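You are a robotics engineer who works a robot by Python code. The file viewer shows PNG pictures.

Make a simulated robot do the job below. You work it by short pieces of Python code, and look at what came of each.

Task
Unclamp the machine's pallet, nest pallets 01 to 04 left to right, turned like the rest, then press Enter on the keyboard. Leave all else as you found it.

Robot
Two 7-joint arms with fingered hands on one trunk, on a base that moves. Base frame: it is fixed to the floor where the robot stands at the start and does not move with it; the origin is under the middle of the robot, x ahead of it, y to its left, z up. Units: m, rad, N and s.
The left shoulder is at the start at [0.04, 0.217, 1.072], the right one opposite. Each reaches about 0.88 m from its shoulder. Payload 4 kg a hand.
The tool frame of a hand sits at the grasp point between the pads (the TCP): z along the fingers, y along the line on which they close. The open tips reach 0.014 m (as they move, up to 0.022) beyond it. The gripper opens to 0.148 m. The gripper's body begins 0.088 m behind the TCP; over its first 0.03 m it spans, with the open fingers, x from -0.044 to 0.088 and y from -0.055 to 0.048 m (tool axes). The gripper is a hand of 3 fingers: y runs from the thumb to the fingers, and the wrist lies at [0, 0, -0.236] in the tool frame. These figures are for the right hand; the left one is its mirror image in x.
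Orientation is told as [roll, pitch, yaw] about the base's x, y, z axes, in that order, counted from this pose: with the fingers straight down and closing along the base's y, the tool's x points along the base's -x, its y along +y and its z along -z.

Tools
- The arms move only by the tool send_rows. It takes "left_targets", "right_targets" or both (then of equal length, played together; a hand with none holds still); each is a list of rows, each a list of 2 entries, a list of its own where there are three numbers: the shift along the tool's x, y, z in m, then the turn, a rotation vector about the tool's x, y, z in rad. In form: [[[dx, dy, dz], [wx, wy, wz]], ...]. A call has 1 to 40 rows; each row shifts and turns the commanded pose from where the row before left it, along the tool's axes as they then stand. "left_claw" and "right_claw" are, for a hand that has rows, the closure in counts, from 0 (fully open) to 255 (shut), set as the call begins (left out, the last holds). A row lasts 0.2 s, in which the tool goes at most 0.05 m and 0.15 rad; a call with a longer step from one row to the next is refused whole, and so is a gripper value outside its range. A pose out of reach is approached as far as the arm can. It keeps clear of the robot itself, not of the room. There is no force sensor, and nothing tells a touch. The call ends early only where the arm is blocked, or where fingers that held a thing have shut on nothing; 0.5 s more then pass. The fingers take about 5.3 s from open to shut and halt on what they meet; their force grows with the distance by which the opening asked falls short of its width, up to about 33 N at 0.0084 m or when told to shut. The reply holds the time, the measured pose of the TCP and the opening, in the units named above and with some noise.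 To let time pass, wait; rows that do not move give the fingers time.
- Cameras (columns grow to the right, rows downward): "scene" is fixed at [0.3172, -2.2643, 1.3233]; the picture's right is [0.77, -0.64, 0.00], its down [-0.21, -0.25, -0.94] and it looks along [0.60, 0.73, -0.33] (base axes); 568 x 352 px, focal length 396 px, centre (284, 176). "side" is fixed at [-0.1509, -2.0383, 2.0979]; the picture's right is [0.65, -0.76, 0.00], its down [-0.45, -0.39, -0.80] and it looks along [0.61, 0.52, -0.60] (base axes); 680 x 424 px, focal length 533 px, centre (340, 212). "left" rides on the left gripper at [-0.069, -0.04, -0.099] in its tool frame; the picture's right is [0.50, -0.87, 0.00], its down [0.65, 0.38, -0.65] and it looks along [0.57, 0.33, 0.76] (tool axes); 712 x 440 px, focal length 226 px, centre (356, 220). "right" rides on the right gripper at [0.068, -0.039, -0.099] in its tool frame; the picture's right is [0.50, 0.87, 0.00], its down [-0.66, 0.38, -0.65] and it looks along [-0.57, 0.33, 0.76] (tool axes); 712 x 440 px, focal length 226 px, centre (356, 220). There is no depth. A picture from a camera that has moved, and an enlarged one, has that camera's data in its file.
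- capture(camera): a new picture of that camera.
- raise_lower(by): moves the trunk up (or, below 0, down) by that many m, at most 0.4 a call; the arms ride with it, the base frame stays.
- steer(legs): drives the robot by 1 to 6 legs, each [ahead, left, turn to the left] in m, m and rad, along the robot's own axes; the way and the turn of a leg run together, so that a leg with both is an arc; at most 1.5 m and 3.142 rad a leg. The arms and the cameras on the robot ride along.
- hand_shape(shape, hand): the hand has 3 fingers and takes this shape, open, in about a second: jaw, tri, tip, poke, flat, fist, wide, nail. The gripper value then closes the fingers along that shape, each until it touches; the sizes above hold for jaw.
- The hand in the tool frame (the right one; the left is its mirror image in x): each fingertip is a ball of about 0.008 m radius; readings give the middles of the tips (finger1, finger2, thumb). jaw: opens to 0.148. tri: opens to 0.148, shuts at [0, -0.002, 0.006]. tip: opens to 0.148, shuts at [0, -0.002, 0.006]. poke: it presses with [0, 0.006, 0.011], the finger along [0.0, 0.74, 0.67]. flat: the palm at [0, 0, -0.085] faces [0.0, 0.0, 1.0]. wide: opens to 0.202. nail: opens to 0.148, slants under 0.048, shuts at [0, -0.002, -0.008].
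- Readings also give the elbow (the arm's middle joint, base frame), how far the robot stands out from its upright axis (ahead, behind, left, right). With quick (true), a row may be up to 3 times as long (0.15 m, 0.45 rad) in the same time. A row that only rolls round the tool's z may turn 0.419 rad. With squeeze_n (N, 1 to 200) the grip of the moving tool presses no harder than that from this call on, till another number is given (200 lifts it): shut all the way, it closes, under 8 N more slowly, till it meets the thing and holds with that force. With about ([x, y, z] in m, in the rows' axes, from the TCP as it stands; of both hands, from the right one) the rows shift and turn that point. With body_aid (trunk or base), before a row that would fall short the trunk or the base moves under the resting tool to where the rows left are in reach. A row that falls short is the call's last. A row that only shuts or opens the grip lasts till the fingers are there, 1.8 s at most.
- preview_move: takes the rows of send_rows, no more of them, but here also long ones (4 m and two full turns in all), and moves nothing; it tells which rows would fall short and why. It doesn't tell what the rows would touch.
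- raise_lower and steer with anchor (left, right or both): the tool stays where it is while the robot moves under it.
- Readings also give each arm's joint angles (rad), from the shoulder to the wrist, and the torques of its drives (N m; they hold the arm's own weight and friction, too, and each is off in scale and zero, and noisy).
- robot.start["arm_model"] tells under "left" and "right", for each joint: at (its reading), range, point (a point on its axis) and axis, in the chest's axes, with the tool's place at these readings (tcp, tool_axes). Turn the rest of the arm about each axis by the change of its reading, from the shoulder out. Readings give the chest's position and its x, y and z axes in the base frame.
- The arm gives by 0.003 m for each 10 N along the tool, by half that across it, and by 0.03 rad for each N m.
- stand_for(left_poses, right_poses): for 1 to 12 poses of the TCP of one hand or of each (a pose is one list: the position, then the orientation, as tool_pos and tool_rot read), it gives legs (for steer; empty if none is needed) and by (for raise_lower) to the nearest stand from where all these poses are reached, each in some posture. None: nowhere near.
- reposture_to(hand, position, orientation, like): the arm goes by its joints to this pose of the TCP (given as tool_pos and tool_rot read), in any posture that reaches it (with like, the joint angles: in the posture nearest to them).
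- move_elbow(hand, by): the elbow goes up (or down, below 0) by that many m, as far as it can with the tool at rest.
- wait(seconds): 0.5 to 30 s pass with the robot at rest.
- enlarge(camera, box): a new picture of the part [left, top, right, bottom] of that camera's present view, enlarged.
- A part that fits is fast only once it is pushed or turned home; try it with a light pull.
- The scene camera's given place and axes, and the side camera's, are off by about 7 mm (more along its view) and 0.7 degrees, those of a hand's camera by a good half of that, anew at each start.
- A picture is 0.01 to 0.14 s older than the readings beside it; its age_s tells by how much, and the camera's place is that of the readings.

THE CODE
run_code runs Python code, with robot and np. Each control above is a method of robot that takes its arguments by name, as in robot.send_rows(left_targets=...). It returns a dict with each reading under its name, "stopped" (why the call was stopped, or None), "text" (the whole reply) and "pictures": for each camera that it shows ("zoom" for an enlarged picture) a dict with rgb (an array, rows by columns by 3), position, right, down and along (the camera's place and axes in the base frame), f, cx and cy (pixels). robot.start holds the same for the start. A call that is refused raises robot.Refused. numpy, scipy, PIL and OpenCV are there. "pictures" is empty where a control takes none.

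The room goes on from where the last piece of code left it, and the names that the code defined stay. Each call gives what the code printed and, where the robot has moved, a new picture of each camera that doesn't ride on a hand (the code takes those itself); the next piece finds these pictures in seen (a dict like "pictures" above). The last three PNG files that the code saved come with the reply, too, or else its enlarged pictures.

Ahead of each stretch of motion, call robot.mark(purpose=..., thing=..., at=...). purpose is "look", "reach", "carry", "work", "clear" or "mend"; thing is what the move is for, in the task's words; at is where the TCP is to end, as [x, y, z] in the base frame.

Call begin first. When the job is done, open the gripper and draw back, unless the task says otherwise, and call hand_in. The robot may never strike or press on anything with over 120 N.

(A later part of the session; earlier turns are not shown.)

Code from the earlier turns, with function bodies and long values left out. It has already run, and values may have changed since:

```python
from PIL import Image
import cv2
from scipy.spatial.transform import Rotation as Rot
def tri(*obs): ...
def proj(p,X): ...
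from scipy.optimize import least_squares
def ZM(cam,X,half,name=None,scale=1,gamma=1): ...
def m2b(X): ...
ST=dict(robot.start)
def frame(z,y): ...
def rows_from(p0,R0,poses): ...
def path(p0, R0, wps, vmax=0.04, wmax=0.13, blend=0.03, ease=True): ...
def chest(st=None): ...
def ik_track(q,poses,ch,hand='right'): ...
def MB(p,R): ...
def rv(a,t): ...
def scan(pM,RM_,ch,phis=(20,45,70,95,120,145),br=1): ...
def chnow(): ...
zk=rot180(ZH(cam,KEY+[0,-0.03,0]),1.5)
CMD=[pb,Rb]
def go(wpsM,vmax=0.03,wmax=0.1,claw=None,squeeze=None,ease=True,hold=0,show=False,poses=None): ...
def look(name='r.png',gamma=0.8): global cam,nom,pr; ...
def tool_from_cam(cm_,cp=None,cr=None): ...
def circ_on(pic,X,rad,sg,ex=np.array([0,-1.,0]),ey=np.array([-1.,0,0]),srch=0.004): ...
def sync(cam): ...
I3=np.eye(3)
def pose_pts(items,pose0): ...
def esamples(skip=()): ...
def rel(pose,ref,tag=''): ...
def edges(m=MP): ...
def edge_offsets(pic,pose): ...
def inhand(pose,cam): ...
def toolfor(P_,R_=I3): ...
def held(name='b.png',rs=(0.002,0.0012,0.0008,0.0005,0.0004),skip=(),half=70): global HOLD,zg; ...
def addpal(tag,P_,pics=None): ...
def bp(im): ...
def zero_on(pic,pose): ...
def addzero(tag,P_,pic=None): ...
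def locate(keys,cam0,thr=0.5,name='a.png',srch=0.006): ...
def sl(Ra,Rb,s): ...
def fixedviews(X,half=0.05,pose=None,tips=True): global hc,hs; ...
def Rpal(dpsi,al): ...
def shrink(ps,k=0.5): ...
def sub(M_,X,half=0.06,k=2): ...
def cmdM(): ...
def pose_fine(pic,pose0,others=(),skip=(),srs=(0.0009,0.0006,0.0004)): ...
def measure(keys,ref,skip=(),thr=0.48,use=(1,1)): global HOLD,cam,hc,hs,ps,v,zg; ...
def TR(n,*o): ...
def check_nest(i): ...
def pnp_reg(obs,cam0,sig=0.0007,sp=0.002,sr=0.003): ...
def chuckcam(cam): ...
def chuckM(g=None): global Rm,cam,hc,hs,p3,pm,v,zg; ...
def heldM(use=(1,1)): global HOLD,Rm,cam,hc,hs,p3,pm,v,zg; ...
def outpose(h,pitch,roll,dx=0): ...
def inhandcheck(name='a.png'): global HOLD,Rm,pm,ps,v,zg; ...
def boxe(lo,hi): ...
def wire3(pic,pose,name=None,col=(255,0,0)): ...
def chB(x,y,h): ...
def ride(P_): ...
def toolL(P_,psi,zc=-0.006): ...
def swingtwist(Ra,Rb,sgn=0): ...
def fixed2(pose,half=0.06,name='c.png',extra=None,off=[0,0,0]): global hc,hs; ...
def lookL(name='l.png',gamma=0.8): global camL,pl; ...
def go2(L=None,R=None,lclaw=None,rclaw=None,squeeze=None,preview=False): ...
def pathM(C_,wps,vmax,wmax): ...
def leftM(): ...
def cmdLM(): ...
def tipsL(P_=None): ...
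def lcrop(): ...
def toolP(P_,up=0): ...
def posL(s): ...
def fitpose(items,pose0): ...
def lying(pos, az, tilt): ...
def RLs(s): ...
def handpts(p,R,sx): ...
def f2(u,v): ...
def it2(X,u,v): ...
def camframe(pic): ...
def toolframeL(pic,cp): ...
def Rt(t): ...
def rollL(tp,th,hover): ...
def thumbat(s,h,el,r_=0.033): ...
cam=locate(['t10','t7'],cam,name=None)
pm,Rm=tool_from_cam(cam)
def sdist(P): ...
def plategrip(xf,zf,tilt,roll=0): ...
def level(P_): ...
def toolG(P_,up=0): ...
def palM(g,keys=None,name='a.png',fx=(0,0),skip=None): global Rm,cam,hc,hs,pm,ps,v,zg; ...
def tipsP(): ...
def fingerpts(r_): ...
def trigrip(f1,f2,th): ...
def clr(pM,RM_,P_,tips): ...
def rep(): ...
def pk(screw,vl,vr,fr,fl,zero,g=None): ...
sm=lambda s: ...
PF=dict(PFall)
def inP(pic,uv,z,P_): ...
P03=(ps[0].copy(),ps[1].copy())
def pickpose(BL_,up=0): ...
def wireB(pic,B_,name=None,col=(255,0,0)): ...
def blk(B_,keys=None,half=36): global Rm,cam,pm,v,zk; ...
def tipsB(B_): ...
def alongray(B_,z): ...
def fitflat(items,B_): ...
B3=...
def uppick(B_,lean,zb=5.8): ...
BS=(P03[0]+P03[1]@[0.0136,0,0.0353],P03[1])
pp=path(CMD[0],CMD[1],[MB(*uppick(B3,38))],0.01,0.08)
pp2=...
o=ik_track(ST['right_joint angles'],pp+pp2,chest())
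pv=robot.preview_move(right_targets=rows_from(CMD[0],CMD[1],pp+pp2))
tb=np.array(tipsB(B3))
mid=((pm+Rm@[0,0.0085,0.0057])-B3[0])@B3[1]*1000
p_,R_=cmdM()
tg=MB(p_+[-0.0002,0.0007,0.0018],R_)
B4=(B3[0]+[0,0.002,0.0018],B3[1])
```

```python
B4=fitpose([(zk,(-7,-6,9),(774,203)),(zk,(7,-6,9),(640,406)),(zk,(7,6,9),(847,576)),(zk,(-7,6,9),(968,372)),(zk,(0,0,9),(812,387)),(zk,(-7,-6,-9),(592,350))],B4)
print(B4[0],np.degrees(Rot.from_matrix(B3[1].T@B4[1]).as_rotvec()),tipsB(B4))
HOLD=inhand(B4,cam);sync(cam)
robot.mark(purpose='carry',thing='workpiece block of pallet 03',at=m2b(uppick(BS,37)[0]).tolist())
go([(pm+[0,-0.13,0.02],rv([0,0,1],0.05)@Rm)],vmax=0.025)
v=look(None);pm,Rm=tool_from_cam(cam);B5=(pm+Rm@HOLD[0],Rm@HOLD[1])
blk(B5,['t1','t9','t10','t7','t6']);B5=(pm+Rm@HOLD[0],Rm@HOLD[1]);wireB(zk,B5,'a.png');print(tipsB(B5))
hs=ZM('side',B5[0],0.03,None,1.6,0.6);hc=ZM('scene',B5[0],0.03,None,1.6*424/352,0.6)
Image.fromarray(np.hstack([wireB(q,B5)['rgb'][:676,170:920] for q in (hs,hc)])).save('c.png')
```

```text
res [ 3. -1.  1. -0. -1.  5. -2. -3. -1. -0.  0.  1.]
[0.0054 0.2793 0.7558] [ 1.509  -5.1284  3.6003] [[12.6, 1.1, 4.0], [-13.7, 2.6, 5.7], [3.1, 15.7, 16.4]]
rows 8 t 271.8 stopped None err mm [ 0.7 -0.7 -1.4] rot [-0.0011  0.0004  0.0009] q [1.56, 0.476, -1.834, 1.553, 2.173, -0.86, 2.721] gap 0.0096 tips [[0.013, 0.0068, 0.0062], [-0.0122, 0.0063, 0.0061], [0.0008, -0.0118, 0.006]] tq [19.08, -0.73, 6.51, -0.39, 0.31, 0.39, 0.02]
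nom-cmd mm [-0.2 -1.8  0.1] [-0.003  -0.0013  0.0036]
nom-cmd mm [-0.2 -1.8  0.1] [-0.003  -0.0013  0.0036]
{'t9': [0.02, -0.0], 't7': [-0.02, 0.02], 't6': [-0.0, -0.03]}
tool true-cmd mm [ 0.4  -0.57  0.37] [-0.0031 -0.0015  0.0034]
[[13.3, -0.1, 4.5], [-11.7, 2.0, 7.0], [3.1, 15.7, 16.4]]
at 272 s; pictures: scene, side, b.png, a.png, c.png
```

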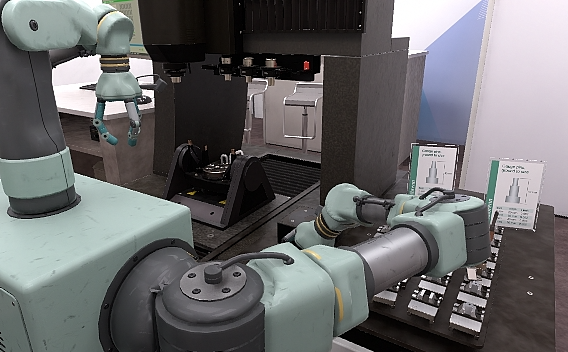

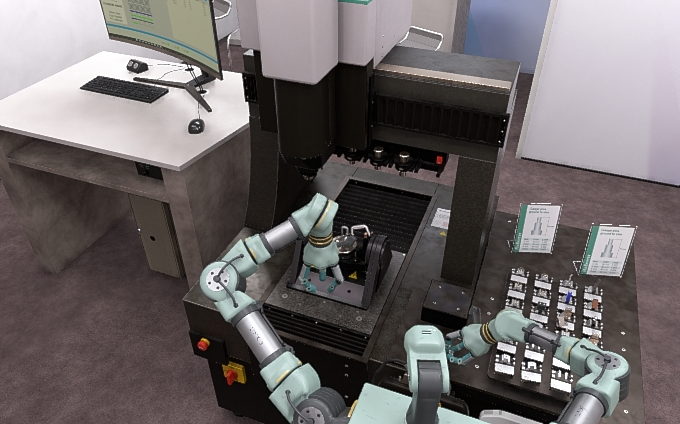

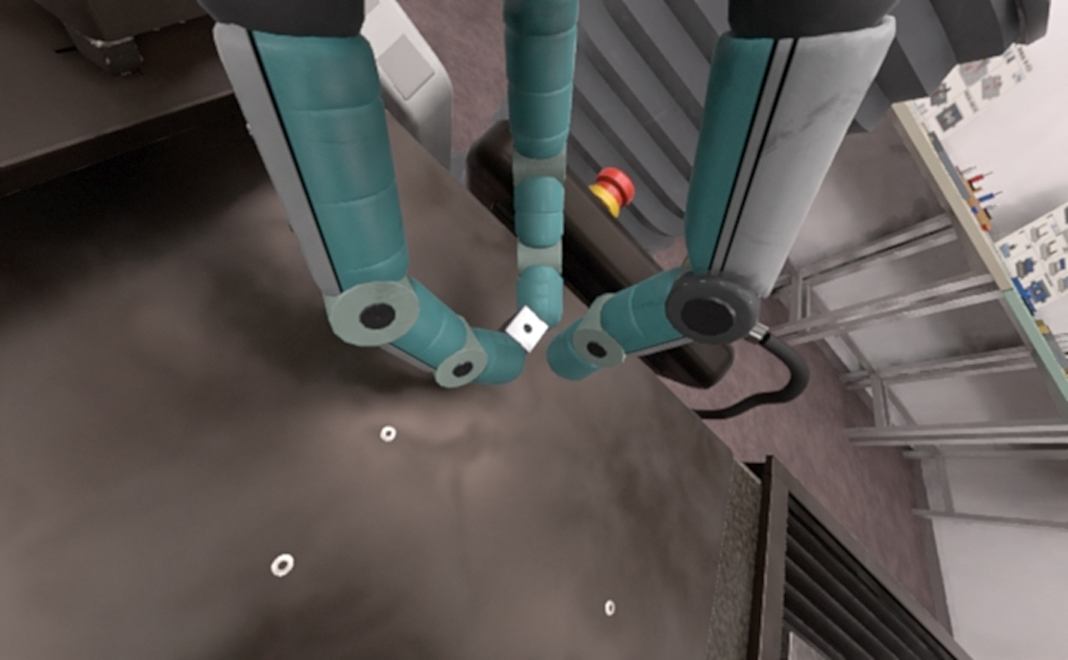

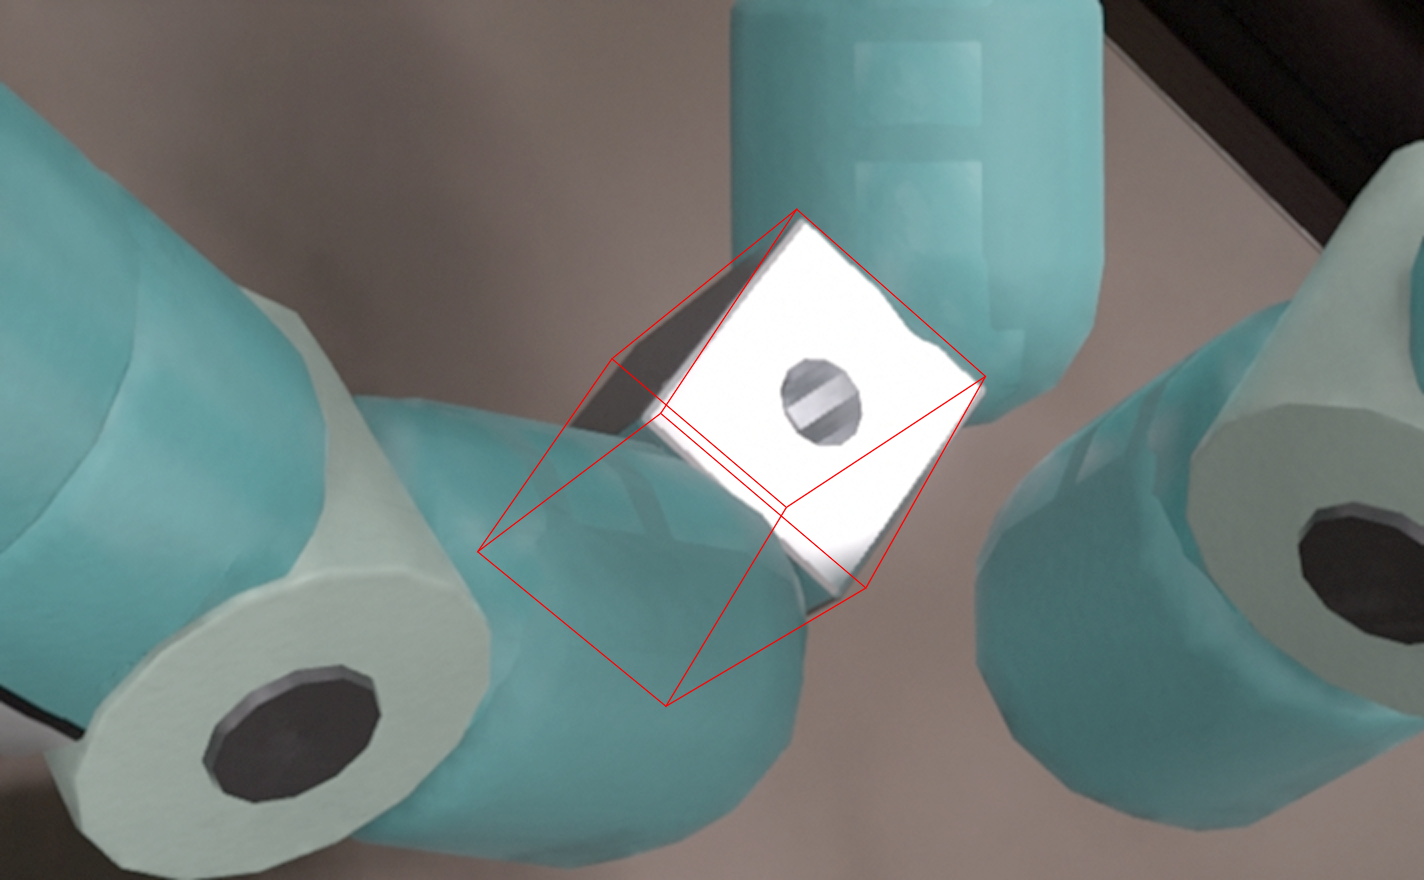

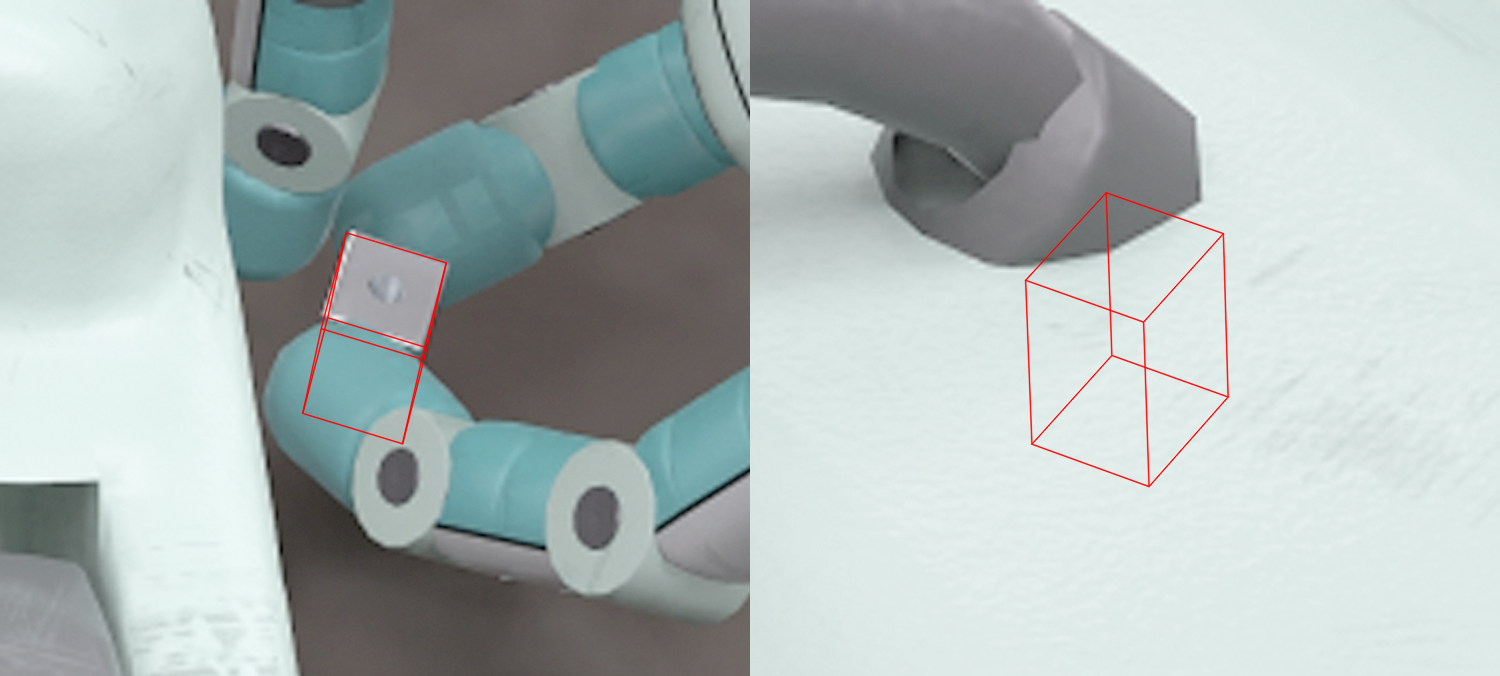

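```python
B5=fitpose([(zk,(-7,-6,9),(800,213)),(zk,(7,-6,9),(638,416)),(zk,(7,6,9),(840,598)),(zk,(-7,6,9),(991,393)),(zk,(0,0,9),(821,402)),(zk,(-7,-6,-9),(618,362))],B5)
print(B5[0],np.degrees(Rot.from_matrix(B5[1]).as_rotvec()),tipsB(B5))
HOLD=inhand(B5,cam);sync(cam)
BS=(P03[0]+[0.0138,-0.0001,0.0357],rv([0,0,1],np.radians(-0.5)))
wps=[toolfor([0.012,0.09,0.835]),toolfor([0.018,0.03,0.848]),toolfor([0.02,-0.13,0.848]),toolfor(BS[0]+[0,0,0.03],BS[1])+(0.015,),toolfor(BS[0]+[0,0,0.016],BS[1])+(0.008,)]
pp=path(CMD[0],CMD[1],[MB(w[0],w[1])+tuple(w[2:]) for w in wps],0.025,0.1)
pv=robot.preview_move(right_targets=rows_from(CMD[0],CMD[1],pp));print(pv['text'][:200])
K35=['h4','z4','s4','h7','z7','s7','h6','s6','z6','h5','z5','t1','h10']
if pv['text'].startswith('every row'):
    go(None,poses=pp)
    v=look(None);pm,Rm=tool_from_cam(cam);B5=(pm+Rm@HOLD[0],Rm@HOLD[1])
    blk(B5,K35,half=45);B5=(pm+Rm@HOLD[0],Rm@HOLD[1]);wireB(wireB(zk,B5),BS,'a.png',(0,255,0));print(tipsB(B5),(B5[0]-BS[0])*1000)
    hs=ZM('side',B5[0]-[0,0,0.005],0.025,None,2,0.6);wireB(wireB(hs,B5),BS,'c.png',(0,255,0))
```

```text
res [-1. -0.  0. -4.  4.  5. -3.  0. -0.  0.  1. -0.]
[0.008  0.148  0.7786] [ 2.2737 -3.3951 -2.9112] [[10.9, 1.3, 2.5], [-14.3, 1.8, 4.3], [-0.7, 16.6, 13.9]]
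every row is in reach
right fingertips at the last pose, as now bent (base frame): [[0.977, -1.916, 0.836], [0.953, -1.923, 0.838], [0.96, -1.905, 0.848]]
rows 19 t 276.8 stopped None err mm [ 0.1 -1.4 -1. ] rot [0.0044 0.0039 0.0002] q [1.56, 0.913, -1.662, 1.194, 2.698, -1.642, 2.285] gap 0.0094 tips [[0.0111, 0.0065, 0.0058], [-0.0122, 0.0063, 0.0061], [0.0008, -0.0118, 0.006]] tq [17.17, 0.03, 5.81, -0.31, 0.6, 0.21, 0.02]
nom-cmd mm [ 0.9 -0.5  0.4] [0.0049 0.0049 0.0003]
nom-cmd mm [ 0.9 -0.5  0.4] [0.0049 0.0049 0.0003]
{'z4': [0.06, 0.07], 'z7': [0.06, -0.03], 's7': [-0.36, 0.09], 'z6': [0.12, -0.14]}
tool true-cmd mm [ 0.45  0.58 -0.59] [0.0026 0.0048 0.0001]
[[9.0, 1.4, 3.2], [-14.3, 1.8, 4.3], [-0.7, 16.6, 13.9]] [ 0.3889  0.6119 15.3926]
at 277 s; pictures: scene, side, b.png, a.png, c.png
```

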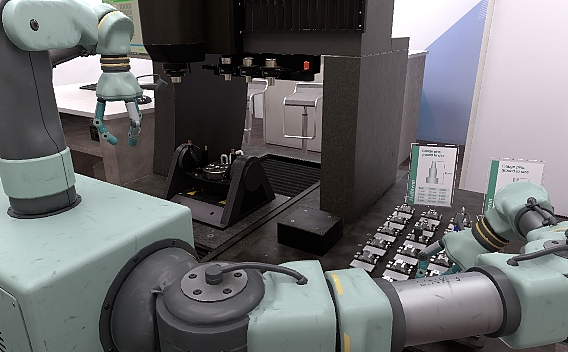

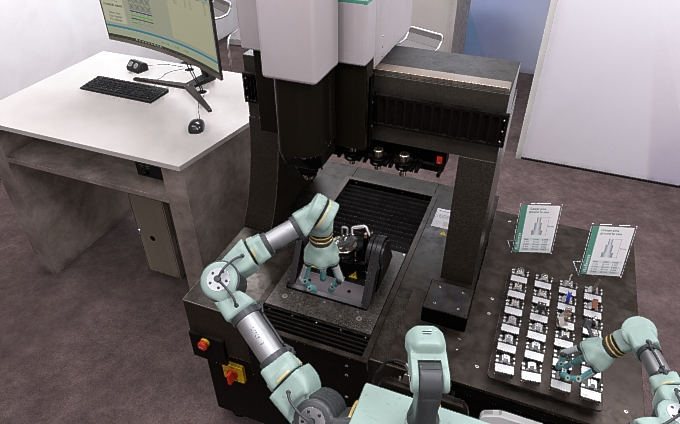

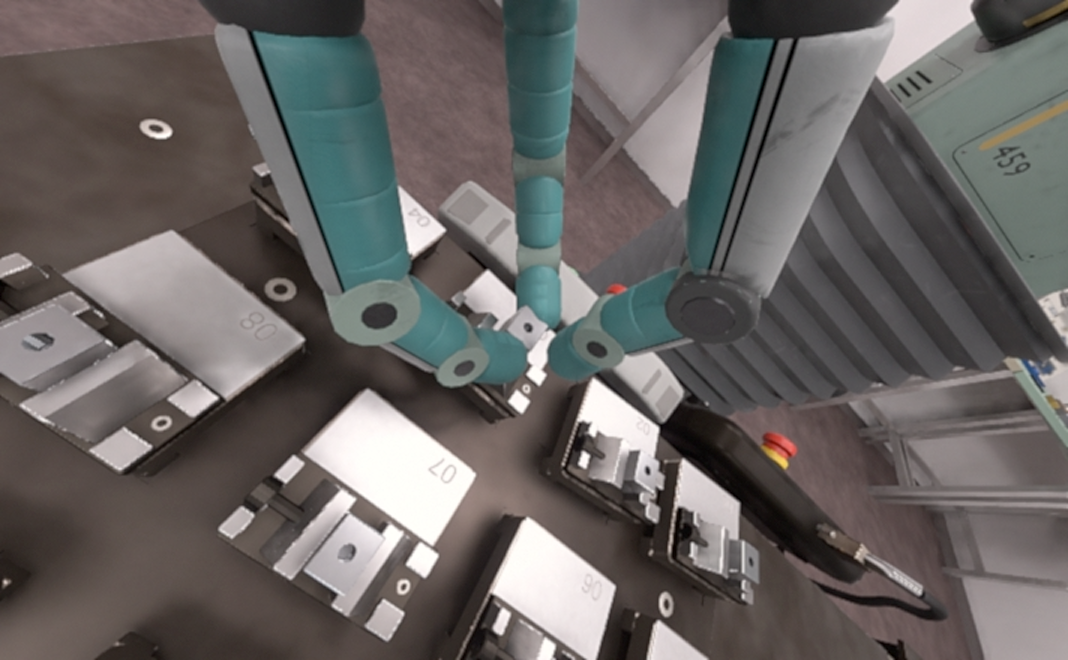

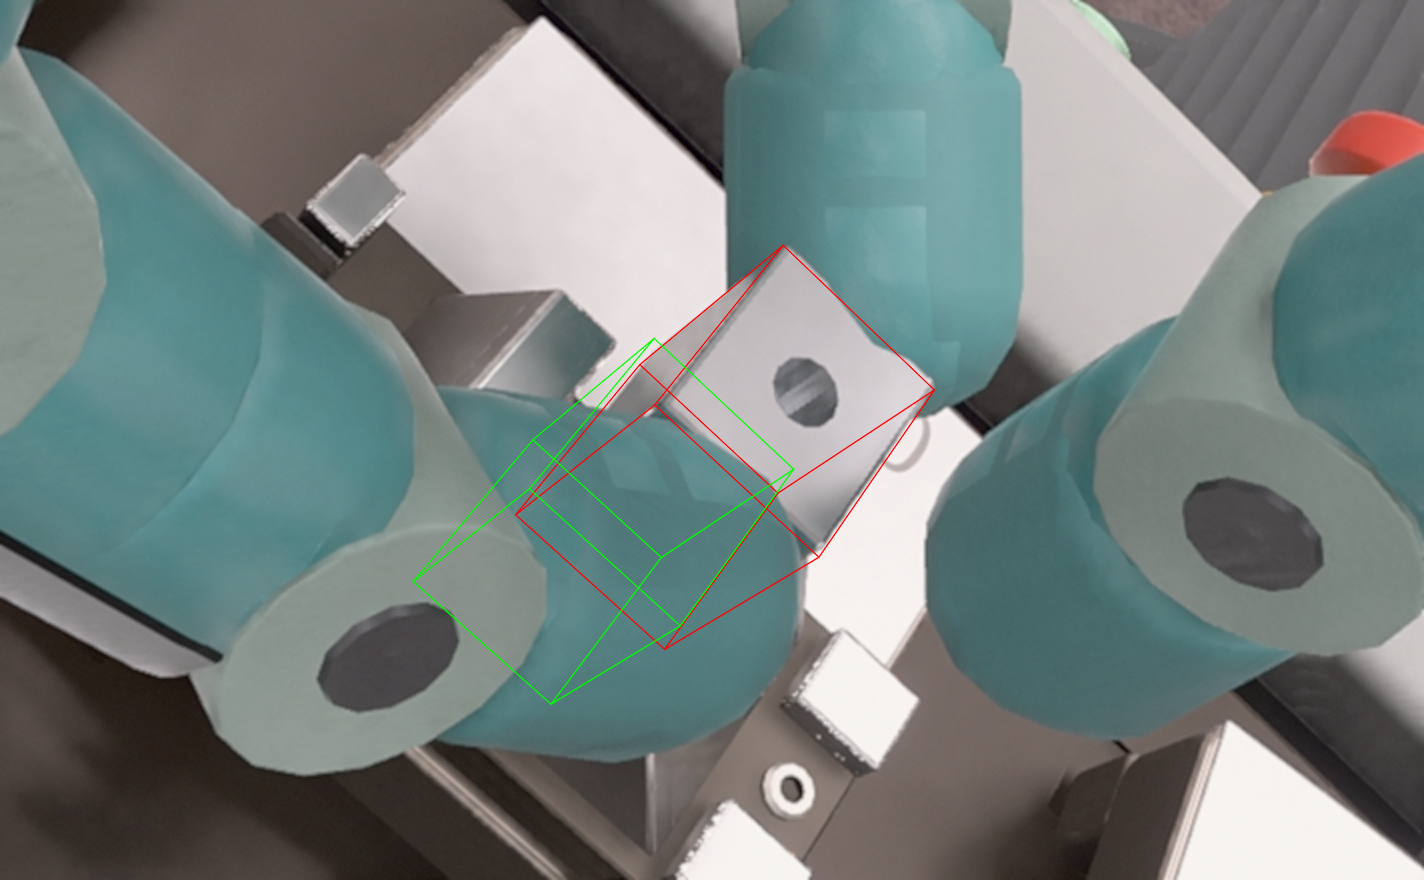

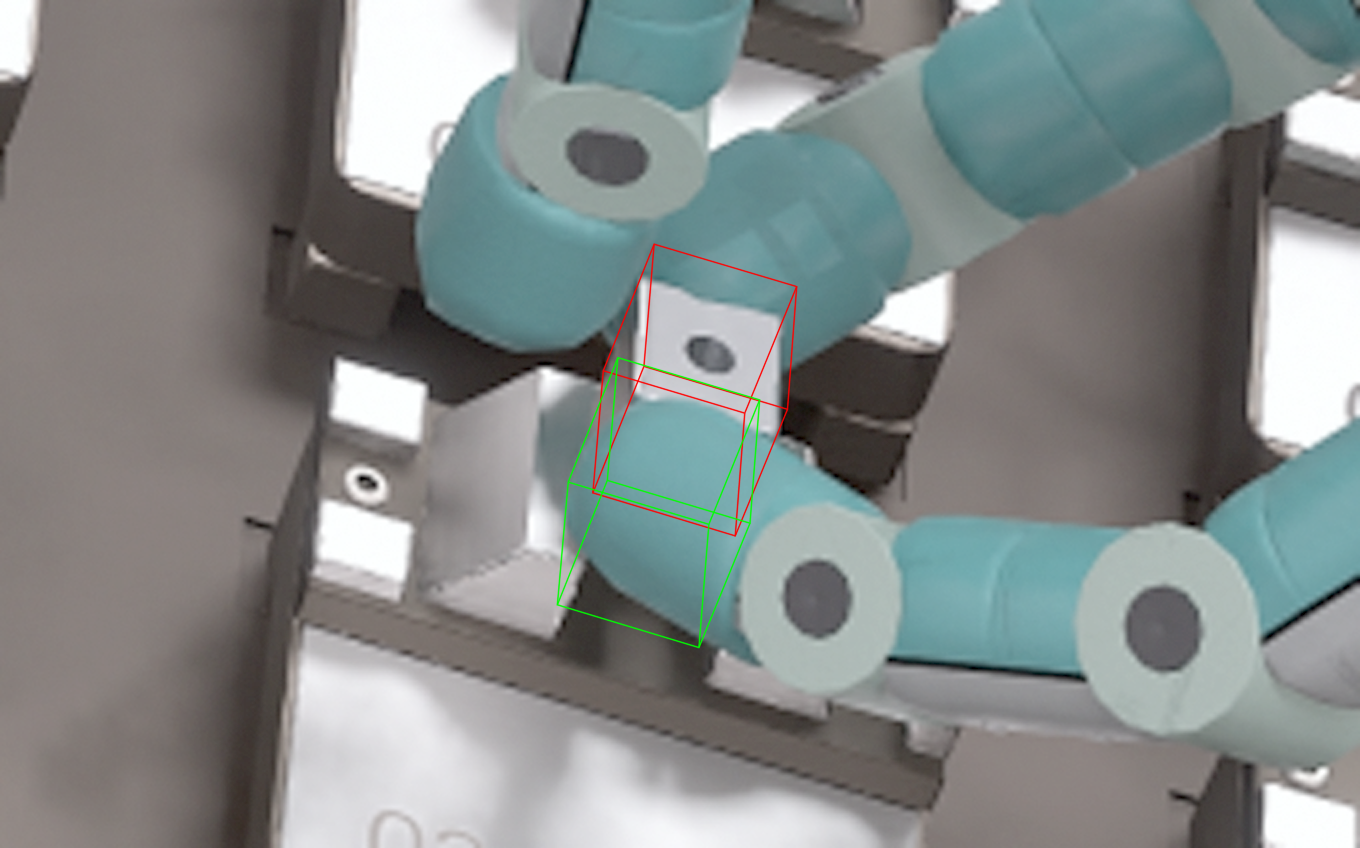

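```python
scr=P03[0]+P03[1]@PF['screw'][0];print(PF)
print('screw side',proj(hs,scr),'hand',proj(zk,scr))
Xs,e_=tri((hs,366,484),(zk,789,790));print((Xs-scr)*1000,e_)
Xh,e_=tri((hs,711,354),(zk,805,392));print('hole',(Xh-BS[0])*1000,e_)
B6=fitpose([(zk,(-7,-6,9),(786,244)),(zk,(7,-6,9),(659,402)),(zk,(7,6,9),(820,550)),(zk,(-7,6,9),(937,386)),(zk,(0,0,9),(805,392)),(zk,(-7,-6,-9),(643,365)),(hs,(0,0,9),(711,354)),(hs,(0,0,9),(711,354)),(hs,(7,6,9),(640,274)),(hs,(-7,-6,9),(778,437))],B5)
print((B6[0]-BS[0])*1000,np.degrees(Rot.from_matrix(B6[1]).as_rotvec()),tipsB(B6))
def big(q,box,k=2.5): a=q['rgb'][box[1]:box[3],box[0]:box[2]];return cv2.resize(a,None,fx=k,fy=k,interpolation=cv2.INTER_CUBIC)
Image.fromarray(np.hstack([big(hs,[560,220,840,500]),big(wireB(hs,B6),[560,220,840,500])])).save('a.png')
Image.fromarray(np.hstack([big(zk,[580,220,960,600],2),big(wireB(zk,B6),[580,220,960,600],2)])).save('b.png')
print('jaws side',inP(hs,(553,638),26.3,P03),inP(hs,(708,683),26.3,P03),'hand',inP(zk,(614,342),36.3,P03),inP(zk,(574,396),36.3,P03))
```

```text
{'hole': (array([0.0139, 0.    , 0.0435]), 0.0021, -1), 'screw': (array([0.0137, 0.0231, 0.0265]), 0.002, 1)}
screw side [[364.8531 486.3111]] hand [[792.28   788.4234]]
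[ 0.2751 -0.1087  0.0071] [0. 0.]
hole [-1.4072  0.9237 22.6495] [0. 0.]
res [-1.  1.  1. -1.  2. -0. -3. -0. -2.  1.  1. -2. -1.  0. -1.  0.  3. -2. -1.  0.]
[-1.3683  0.9966 13.506 ] [ 0.3618  0.1671 -0.2355] [[10.8, 1.0, 5.0], [-12.5, 1.5, 6.2], [1.2, 16.3, 15.7]]
jaws side [ 3.55  6.23 26.3 ] [ 3.83 -6.89 26.3 ] hand [ 3.46 -6.76 36.3 ] [ 8.77 -6.48 36.3 ]
at 277 s; pictures: a.png, b.png
```

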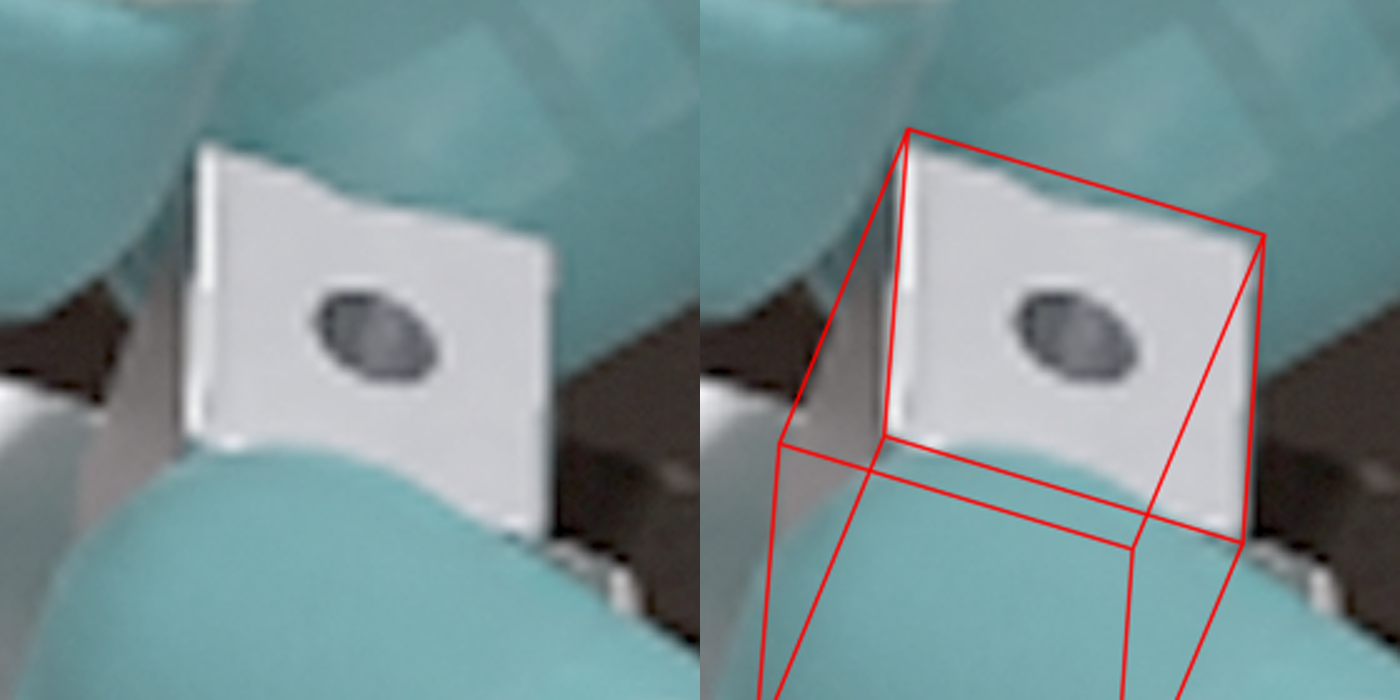

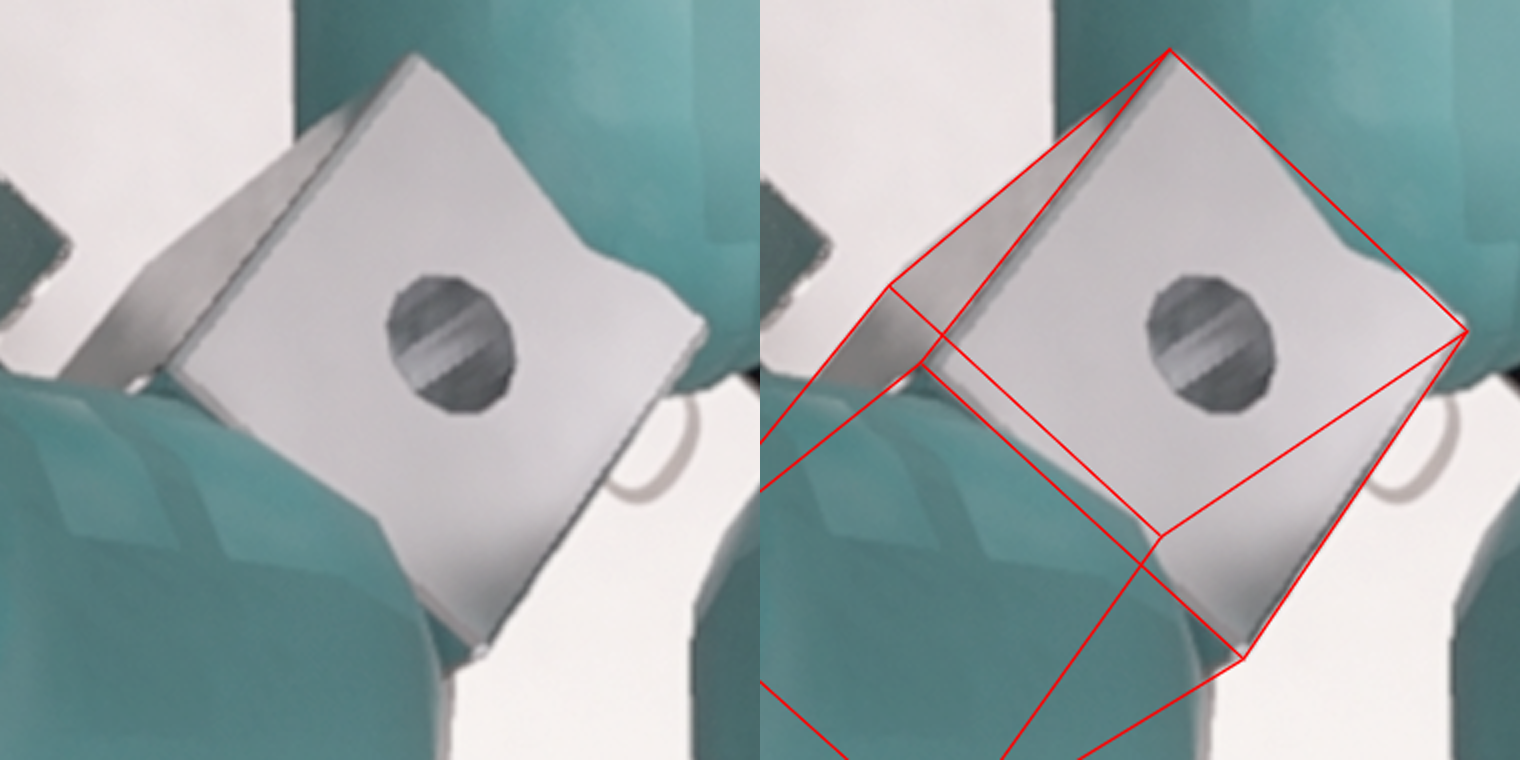

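```python
BS=(BS[0]+[0,-0.00012,0],BS[1]);HOLD=inhand(B6,cam);sync(cam)
def blkpos(keys=K35+['z8','h8','s8','t8']):
    global v,pm,Rm,B7,hs,cam
    v=look(None);pm,Rm=tool_from_cam(cam);B7=(pm+Rm@HOLD[0],Rm@HOLD[1])
    blk(B7,keys,half=45);B7=(pm+Rm@HOLD[0],Rm@HOLD[1]);hs=ZM('side',B7[0]-[0,0,0.005],0.025,None,2,0.6)
    X=B7[0]+B7[1]@[0,0,0.009];ob=[]
    for q in (hs,zk):
        Y,sc,_,_=circ_on(q,X,0.0021,-1,srch=0.002);ob.append((q,*proj(q,Y)[0]));print(round(sc,2),end=' ')
    Xh,e_=tri(*ob);print('pred',((B7[0]-BS[0])*1000).round(2),'hole',((Xh-BS[0])*1000-[0,0,9]).round(2),(e_*1000).round(2),np.degrees(Rot.from_matrix(B7[1]@BS[1].T).as_rotvec()).round(1))
    wireB(zk,B7,'a.png');wireB(hs,B7,'c.png');return Xh-[0,0,0.009]-BS[0]
go([toolfor(BS[0]+[0,0,0.0112],BS[1])],vmax=0.002)
e=blkpos()
```

```text
rows 4 t 278.0 stopped None err mm [-1.1 -1.4 -1.4] rot [ 0.0001 -0.0009  0.0042] q [1.557, 0.909, -1.662, 1.19, 2.69, -1.637, 2.281] gap 0.0095 tips [[0.0111, 0.0065, 0.0058], [-0.0122, 0.0072, 0.0059], [0.0008, -0.0118, 0.006]] tq [16.37, 0.43, 5.96, 0.31, 0.49, 0.36, -0.01]
nom-cmd mm [ 0.7 -0.  -0.8] [-0.0014 -0.0001  0.0035]
nom-cmd mm [ 0.7 -0.  -0.8] [-0.0014 -0.0001  0.0035]
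{'z4': [-0.02, 0.03], 'z7': [-0.03, -0.02], 's7': [-0.43, 0.14], 'z6': [0.12, -0.11], 'z8': [0.1, -0.06], 's8': [0.08, 0.07], 't8': [0.01, -0.04]}
tool true-cmd mm [ 0.27  0.39 -0.04] [-0.0014 -0.0018  0.0049]
0.61 0.62 pred [ 0.31  0.36 11.16] hole [ 0.44  0.26 11.31] [0. 0.] [-0.1 -0.1  0.3]
at 278 s; pictures: scene, side, b.png, a.png, c.png
```

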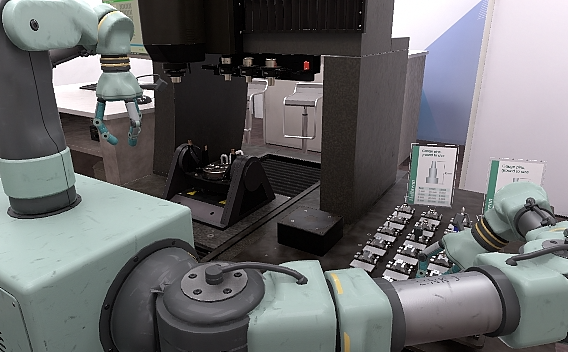

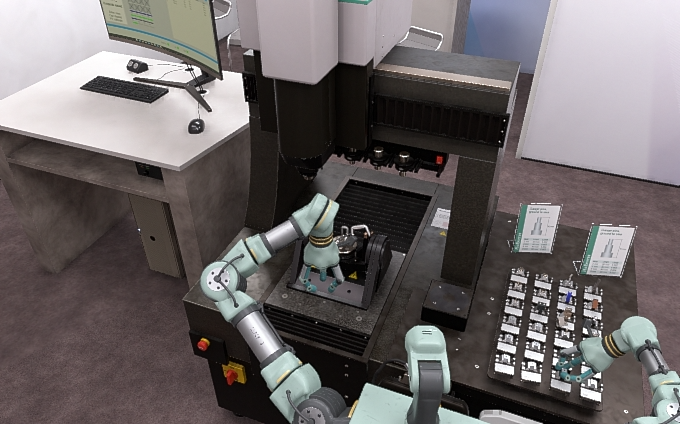

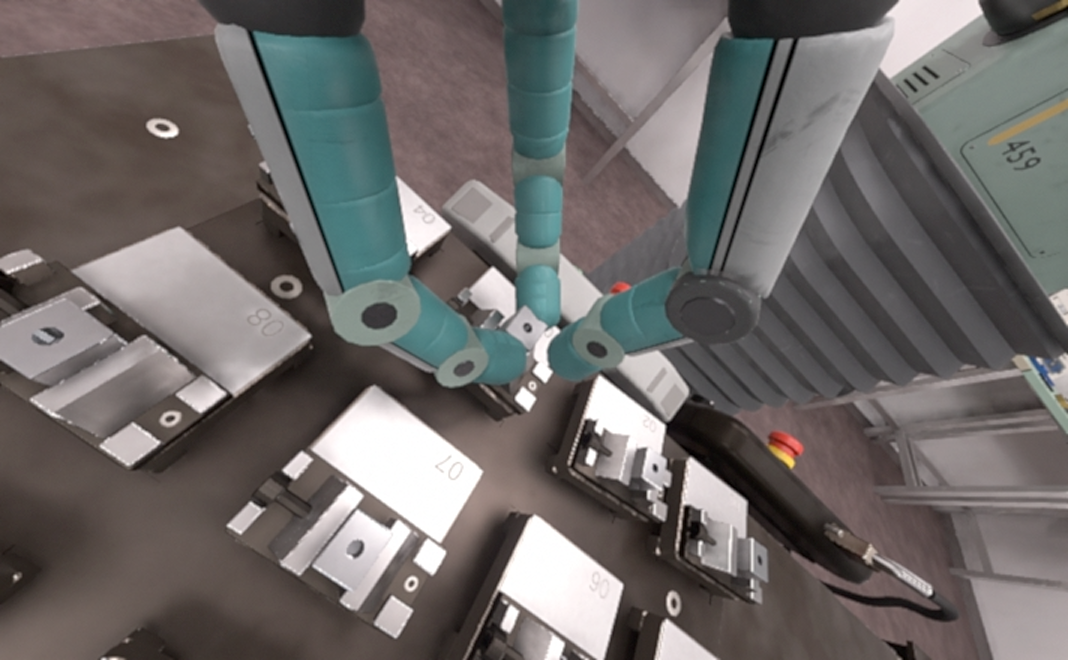

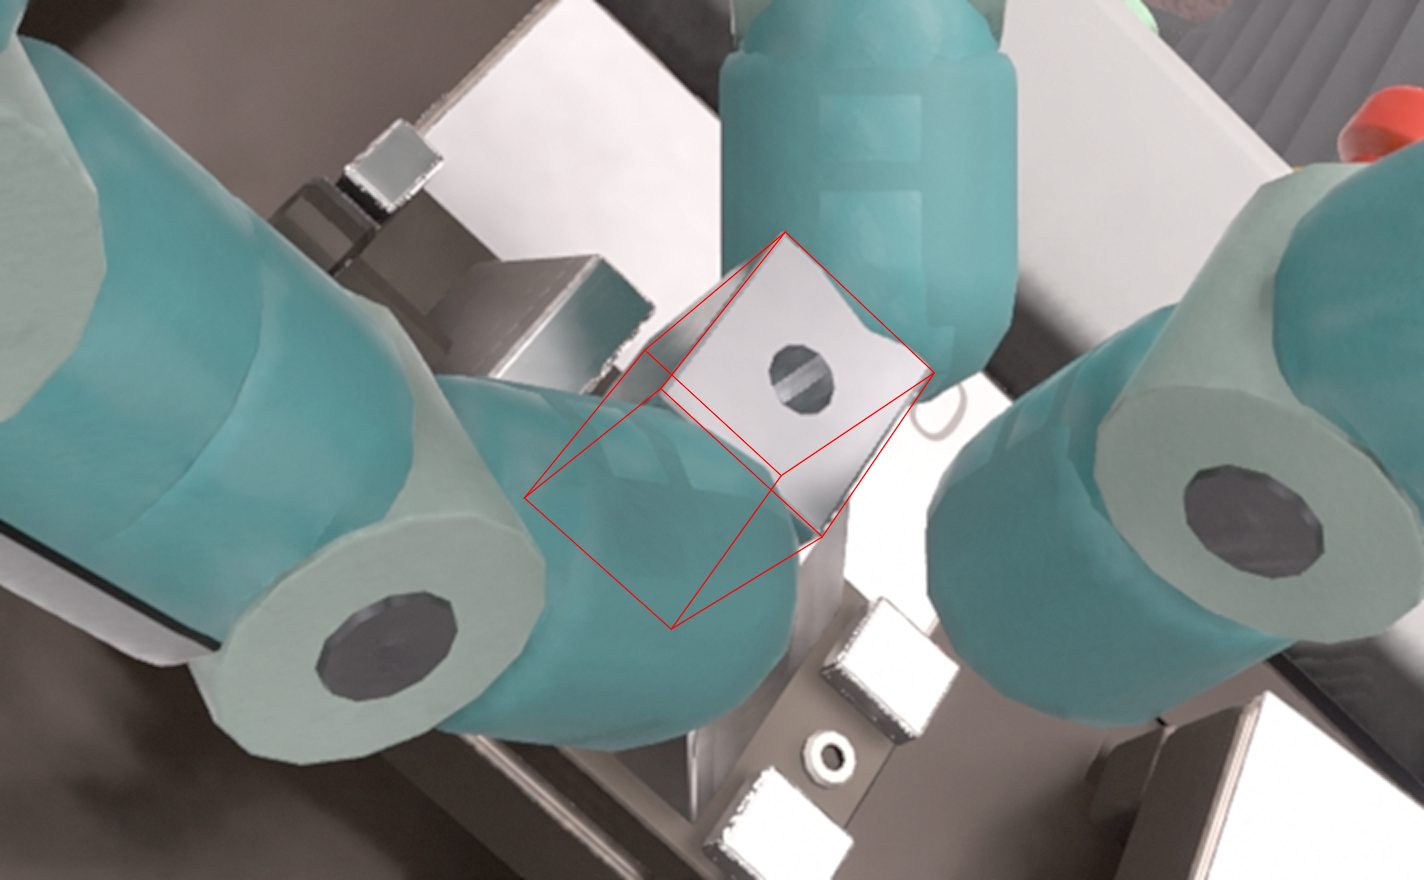

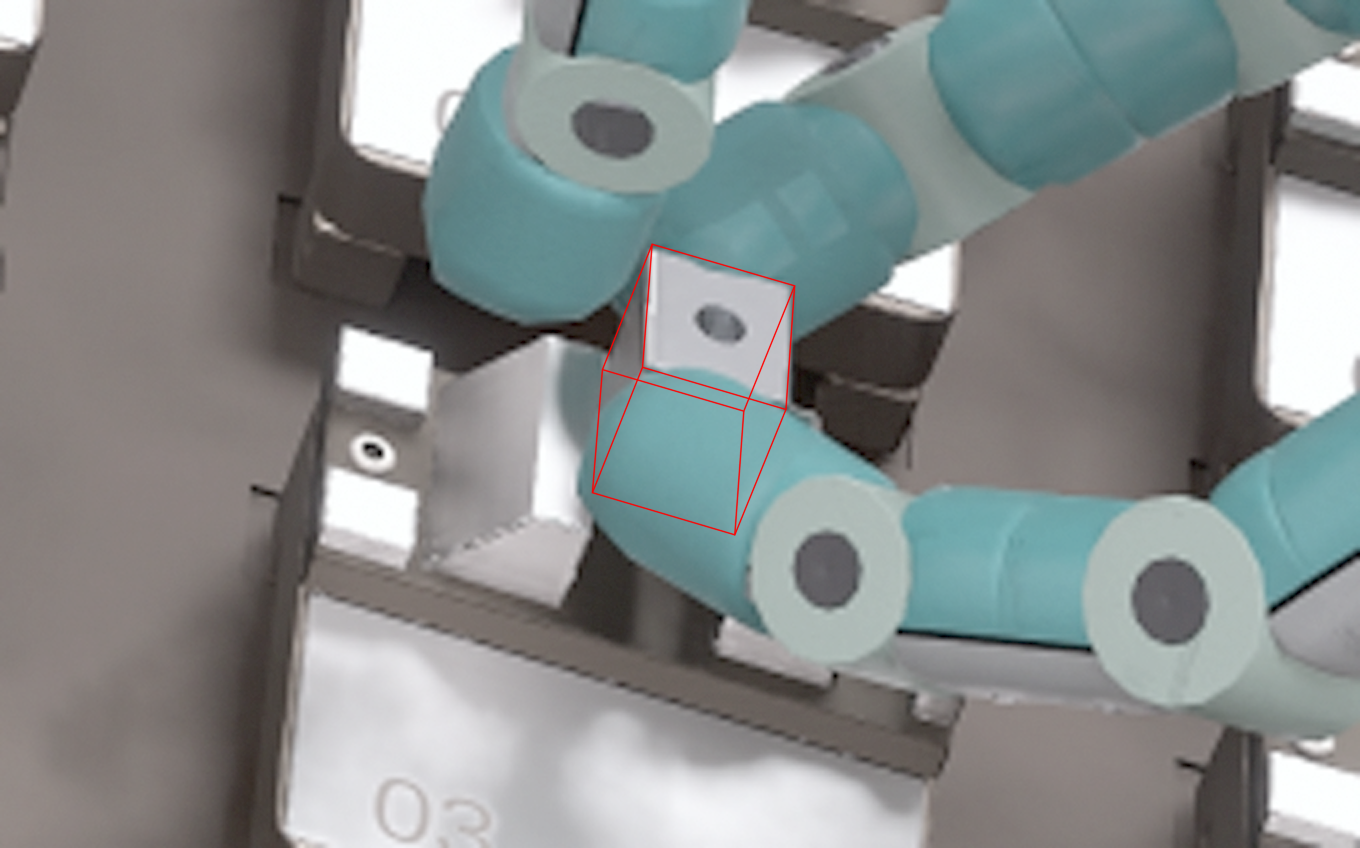

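```python
p_,R_=cmdM()
go([(p_+[-0.0003,-0.0003,-0.001],R_),(p_+[-0.0004,-0.00035,-0.0048],R_)],vmax=0.0012)
e=blkpos()
```

```text
rows 7 t 279.9 stopped None err mm [-0.9 -3.6  0.3] rot [ 0.0011 -0.0029  0.0022] q [1.548, 0.913, -1.658, 1.187, 2.686, -1.632, 2.271] gap 0.0094 tips [[0.0102, 0.0061, 0.0065], [-0.0123, 0.0059, 0.0059], [0.0008, -0.0118, 0.006]] tq [14.22, -0.84, 4.39, 0.0, 0.21, 0.14, -0.09]
nom-cmd mm [-0.7 -2.6  1.4] [-0.     -0.0023  0.0021]
nom-cmd mm [-0.7 -2.6  1.4] [-0.     -0.0023  0.0021]
{'z4': [-0.02, 0.02], 'z7': [-0.02, -0.04], 's7': [-0.41, 0.12], 'z6': [0.12, -0.08], 'z8': [0.11, -0.07], 's8': [0.08, 0.06], 't8': [-0.0, -0.02]}
tool true-cmd mm [-0.02 -1.36  1.52] [-0.0005 -0.0039  0.0031]
0.59 0.52 pred [-0.36 -1.72  7.92] hole [-1.25 -2.83  8.97] [0. 0.] [-0.  -0.2  0.2]
at 280 s; pictures: scene, side, b.png, a.png, c.png
```

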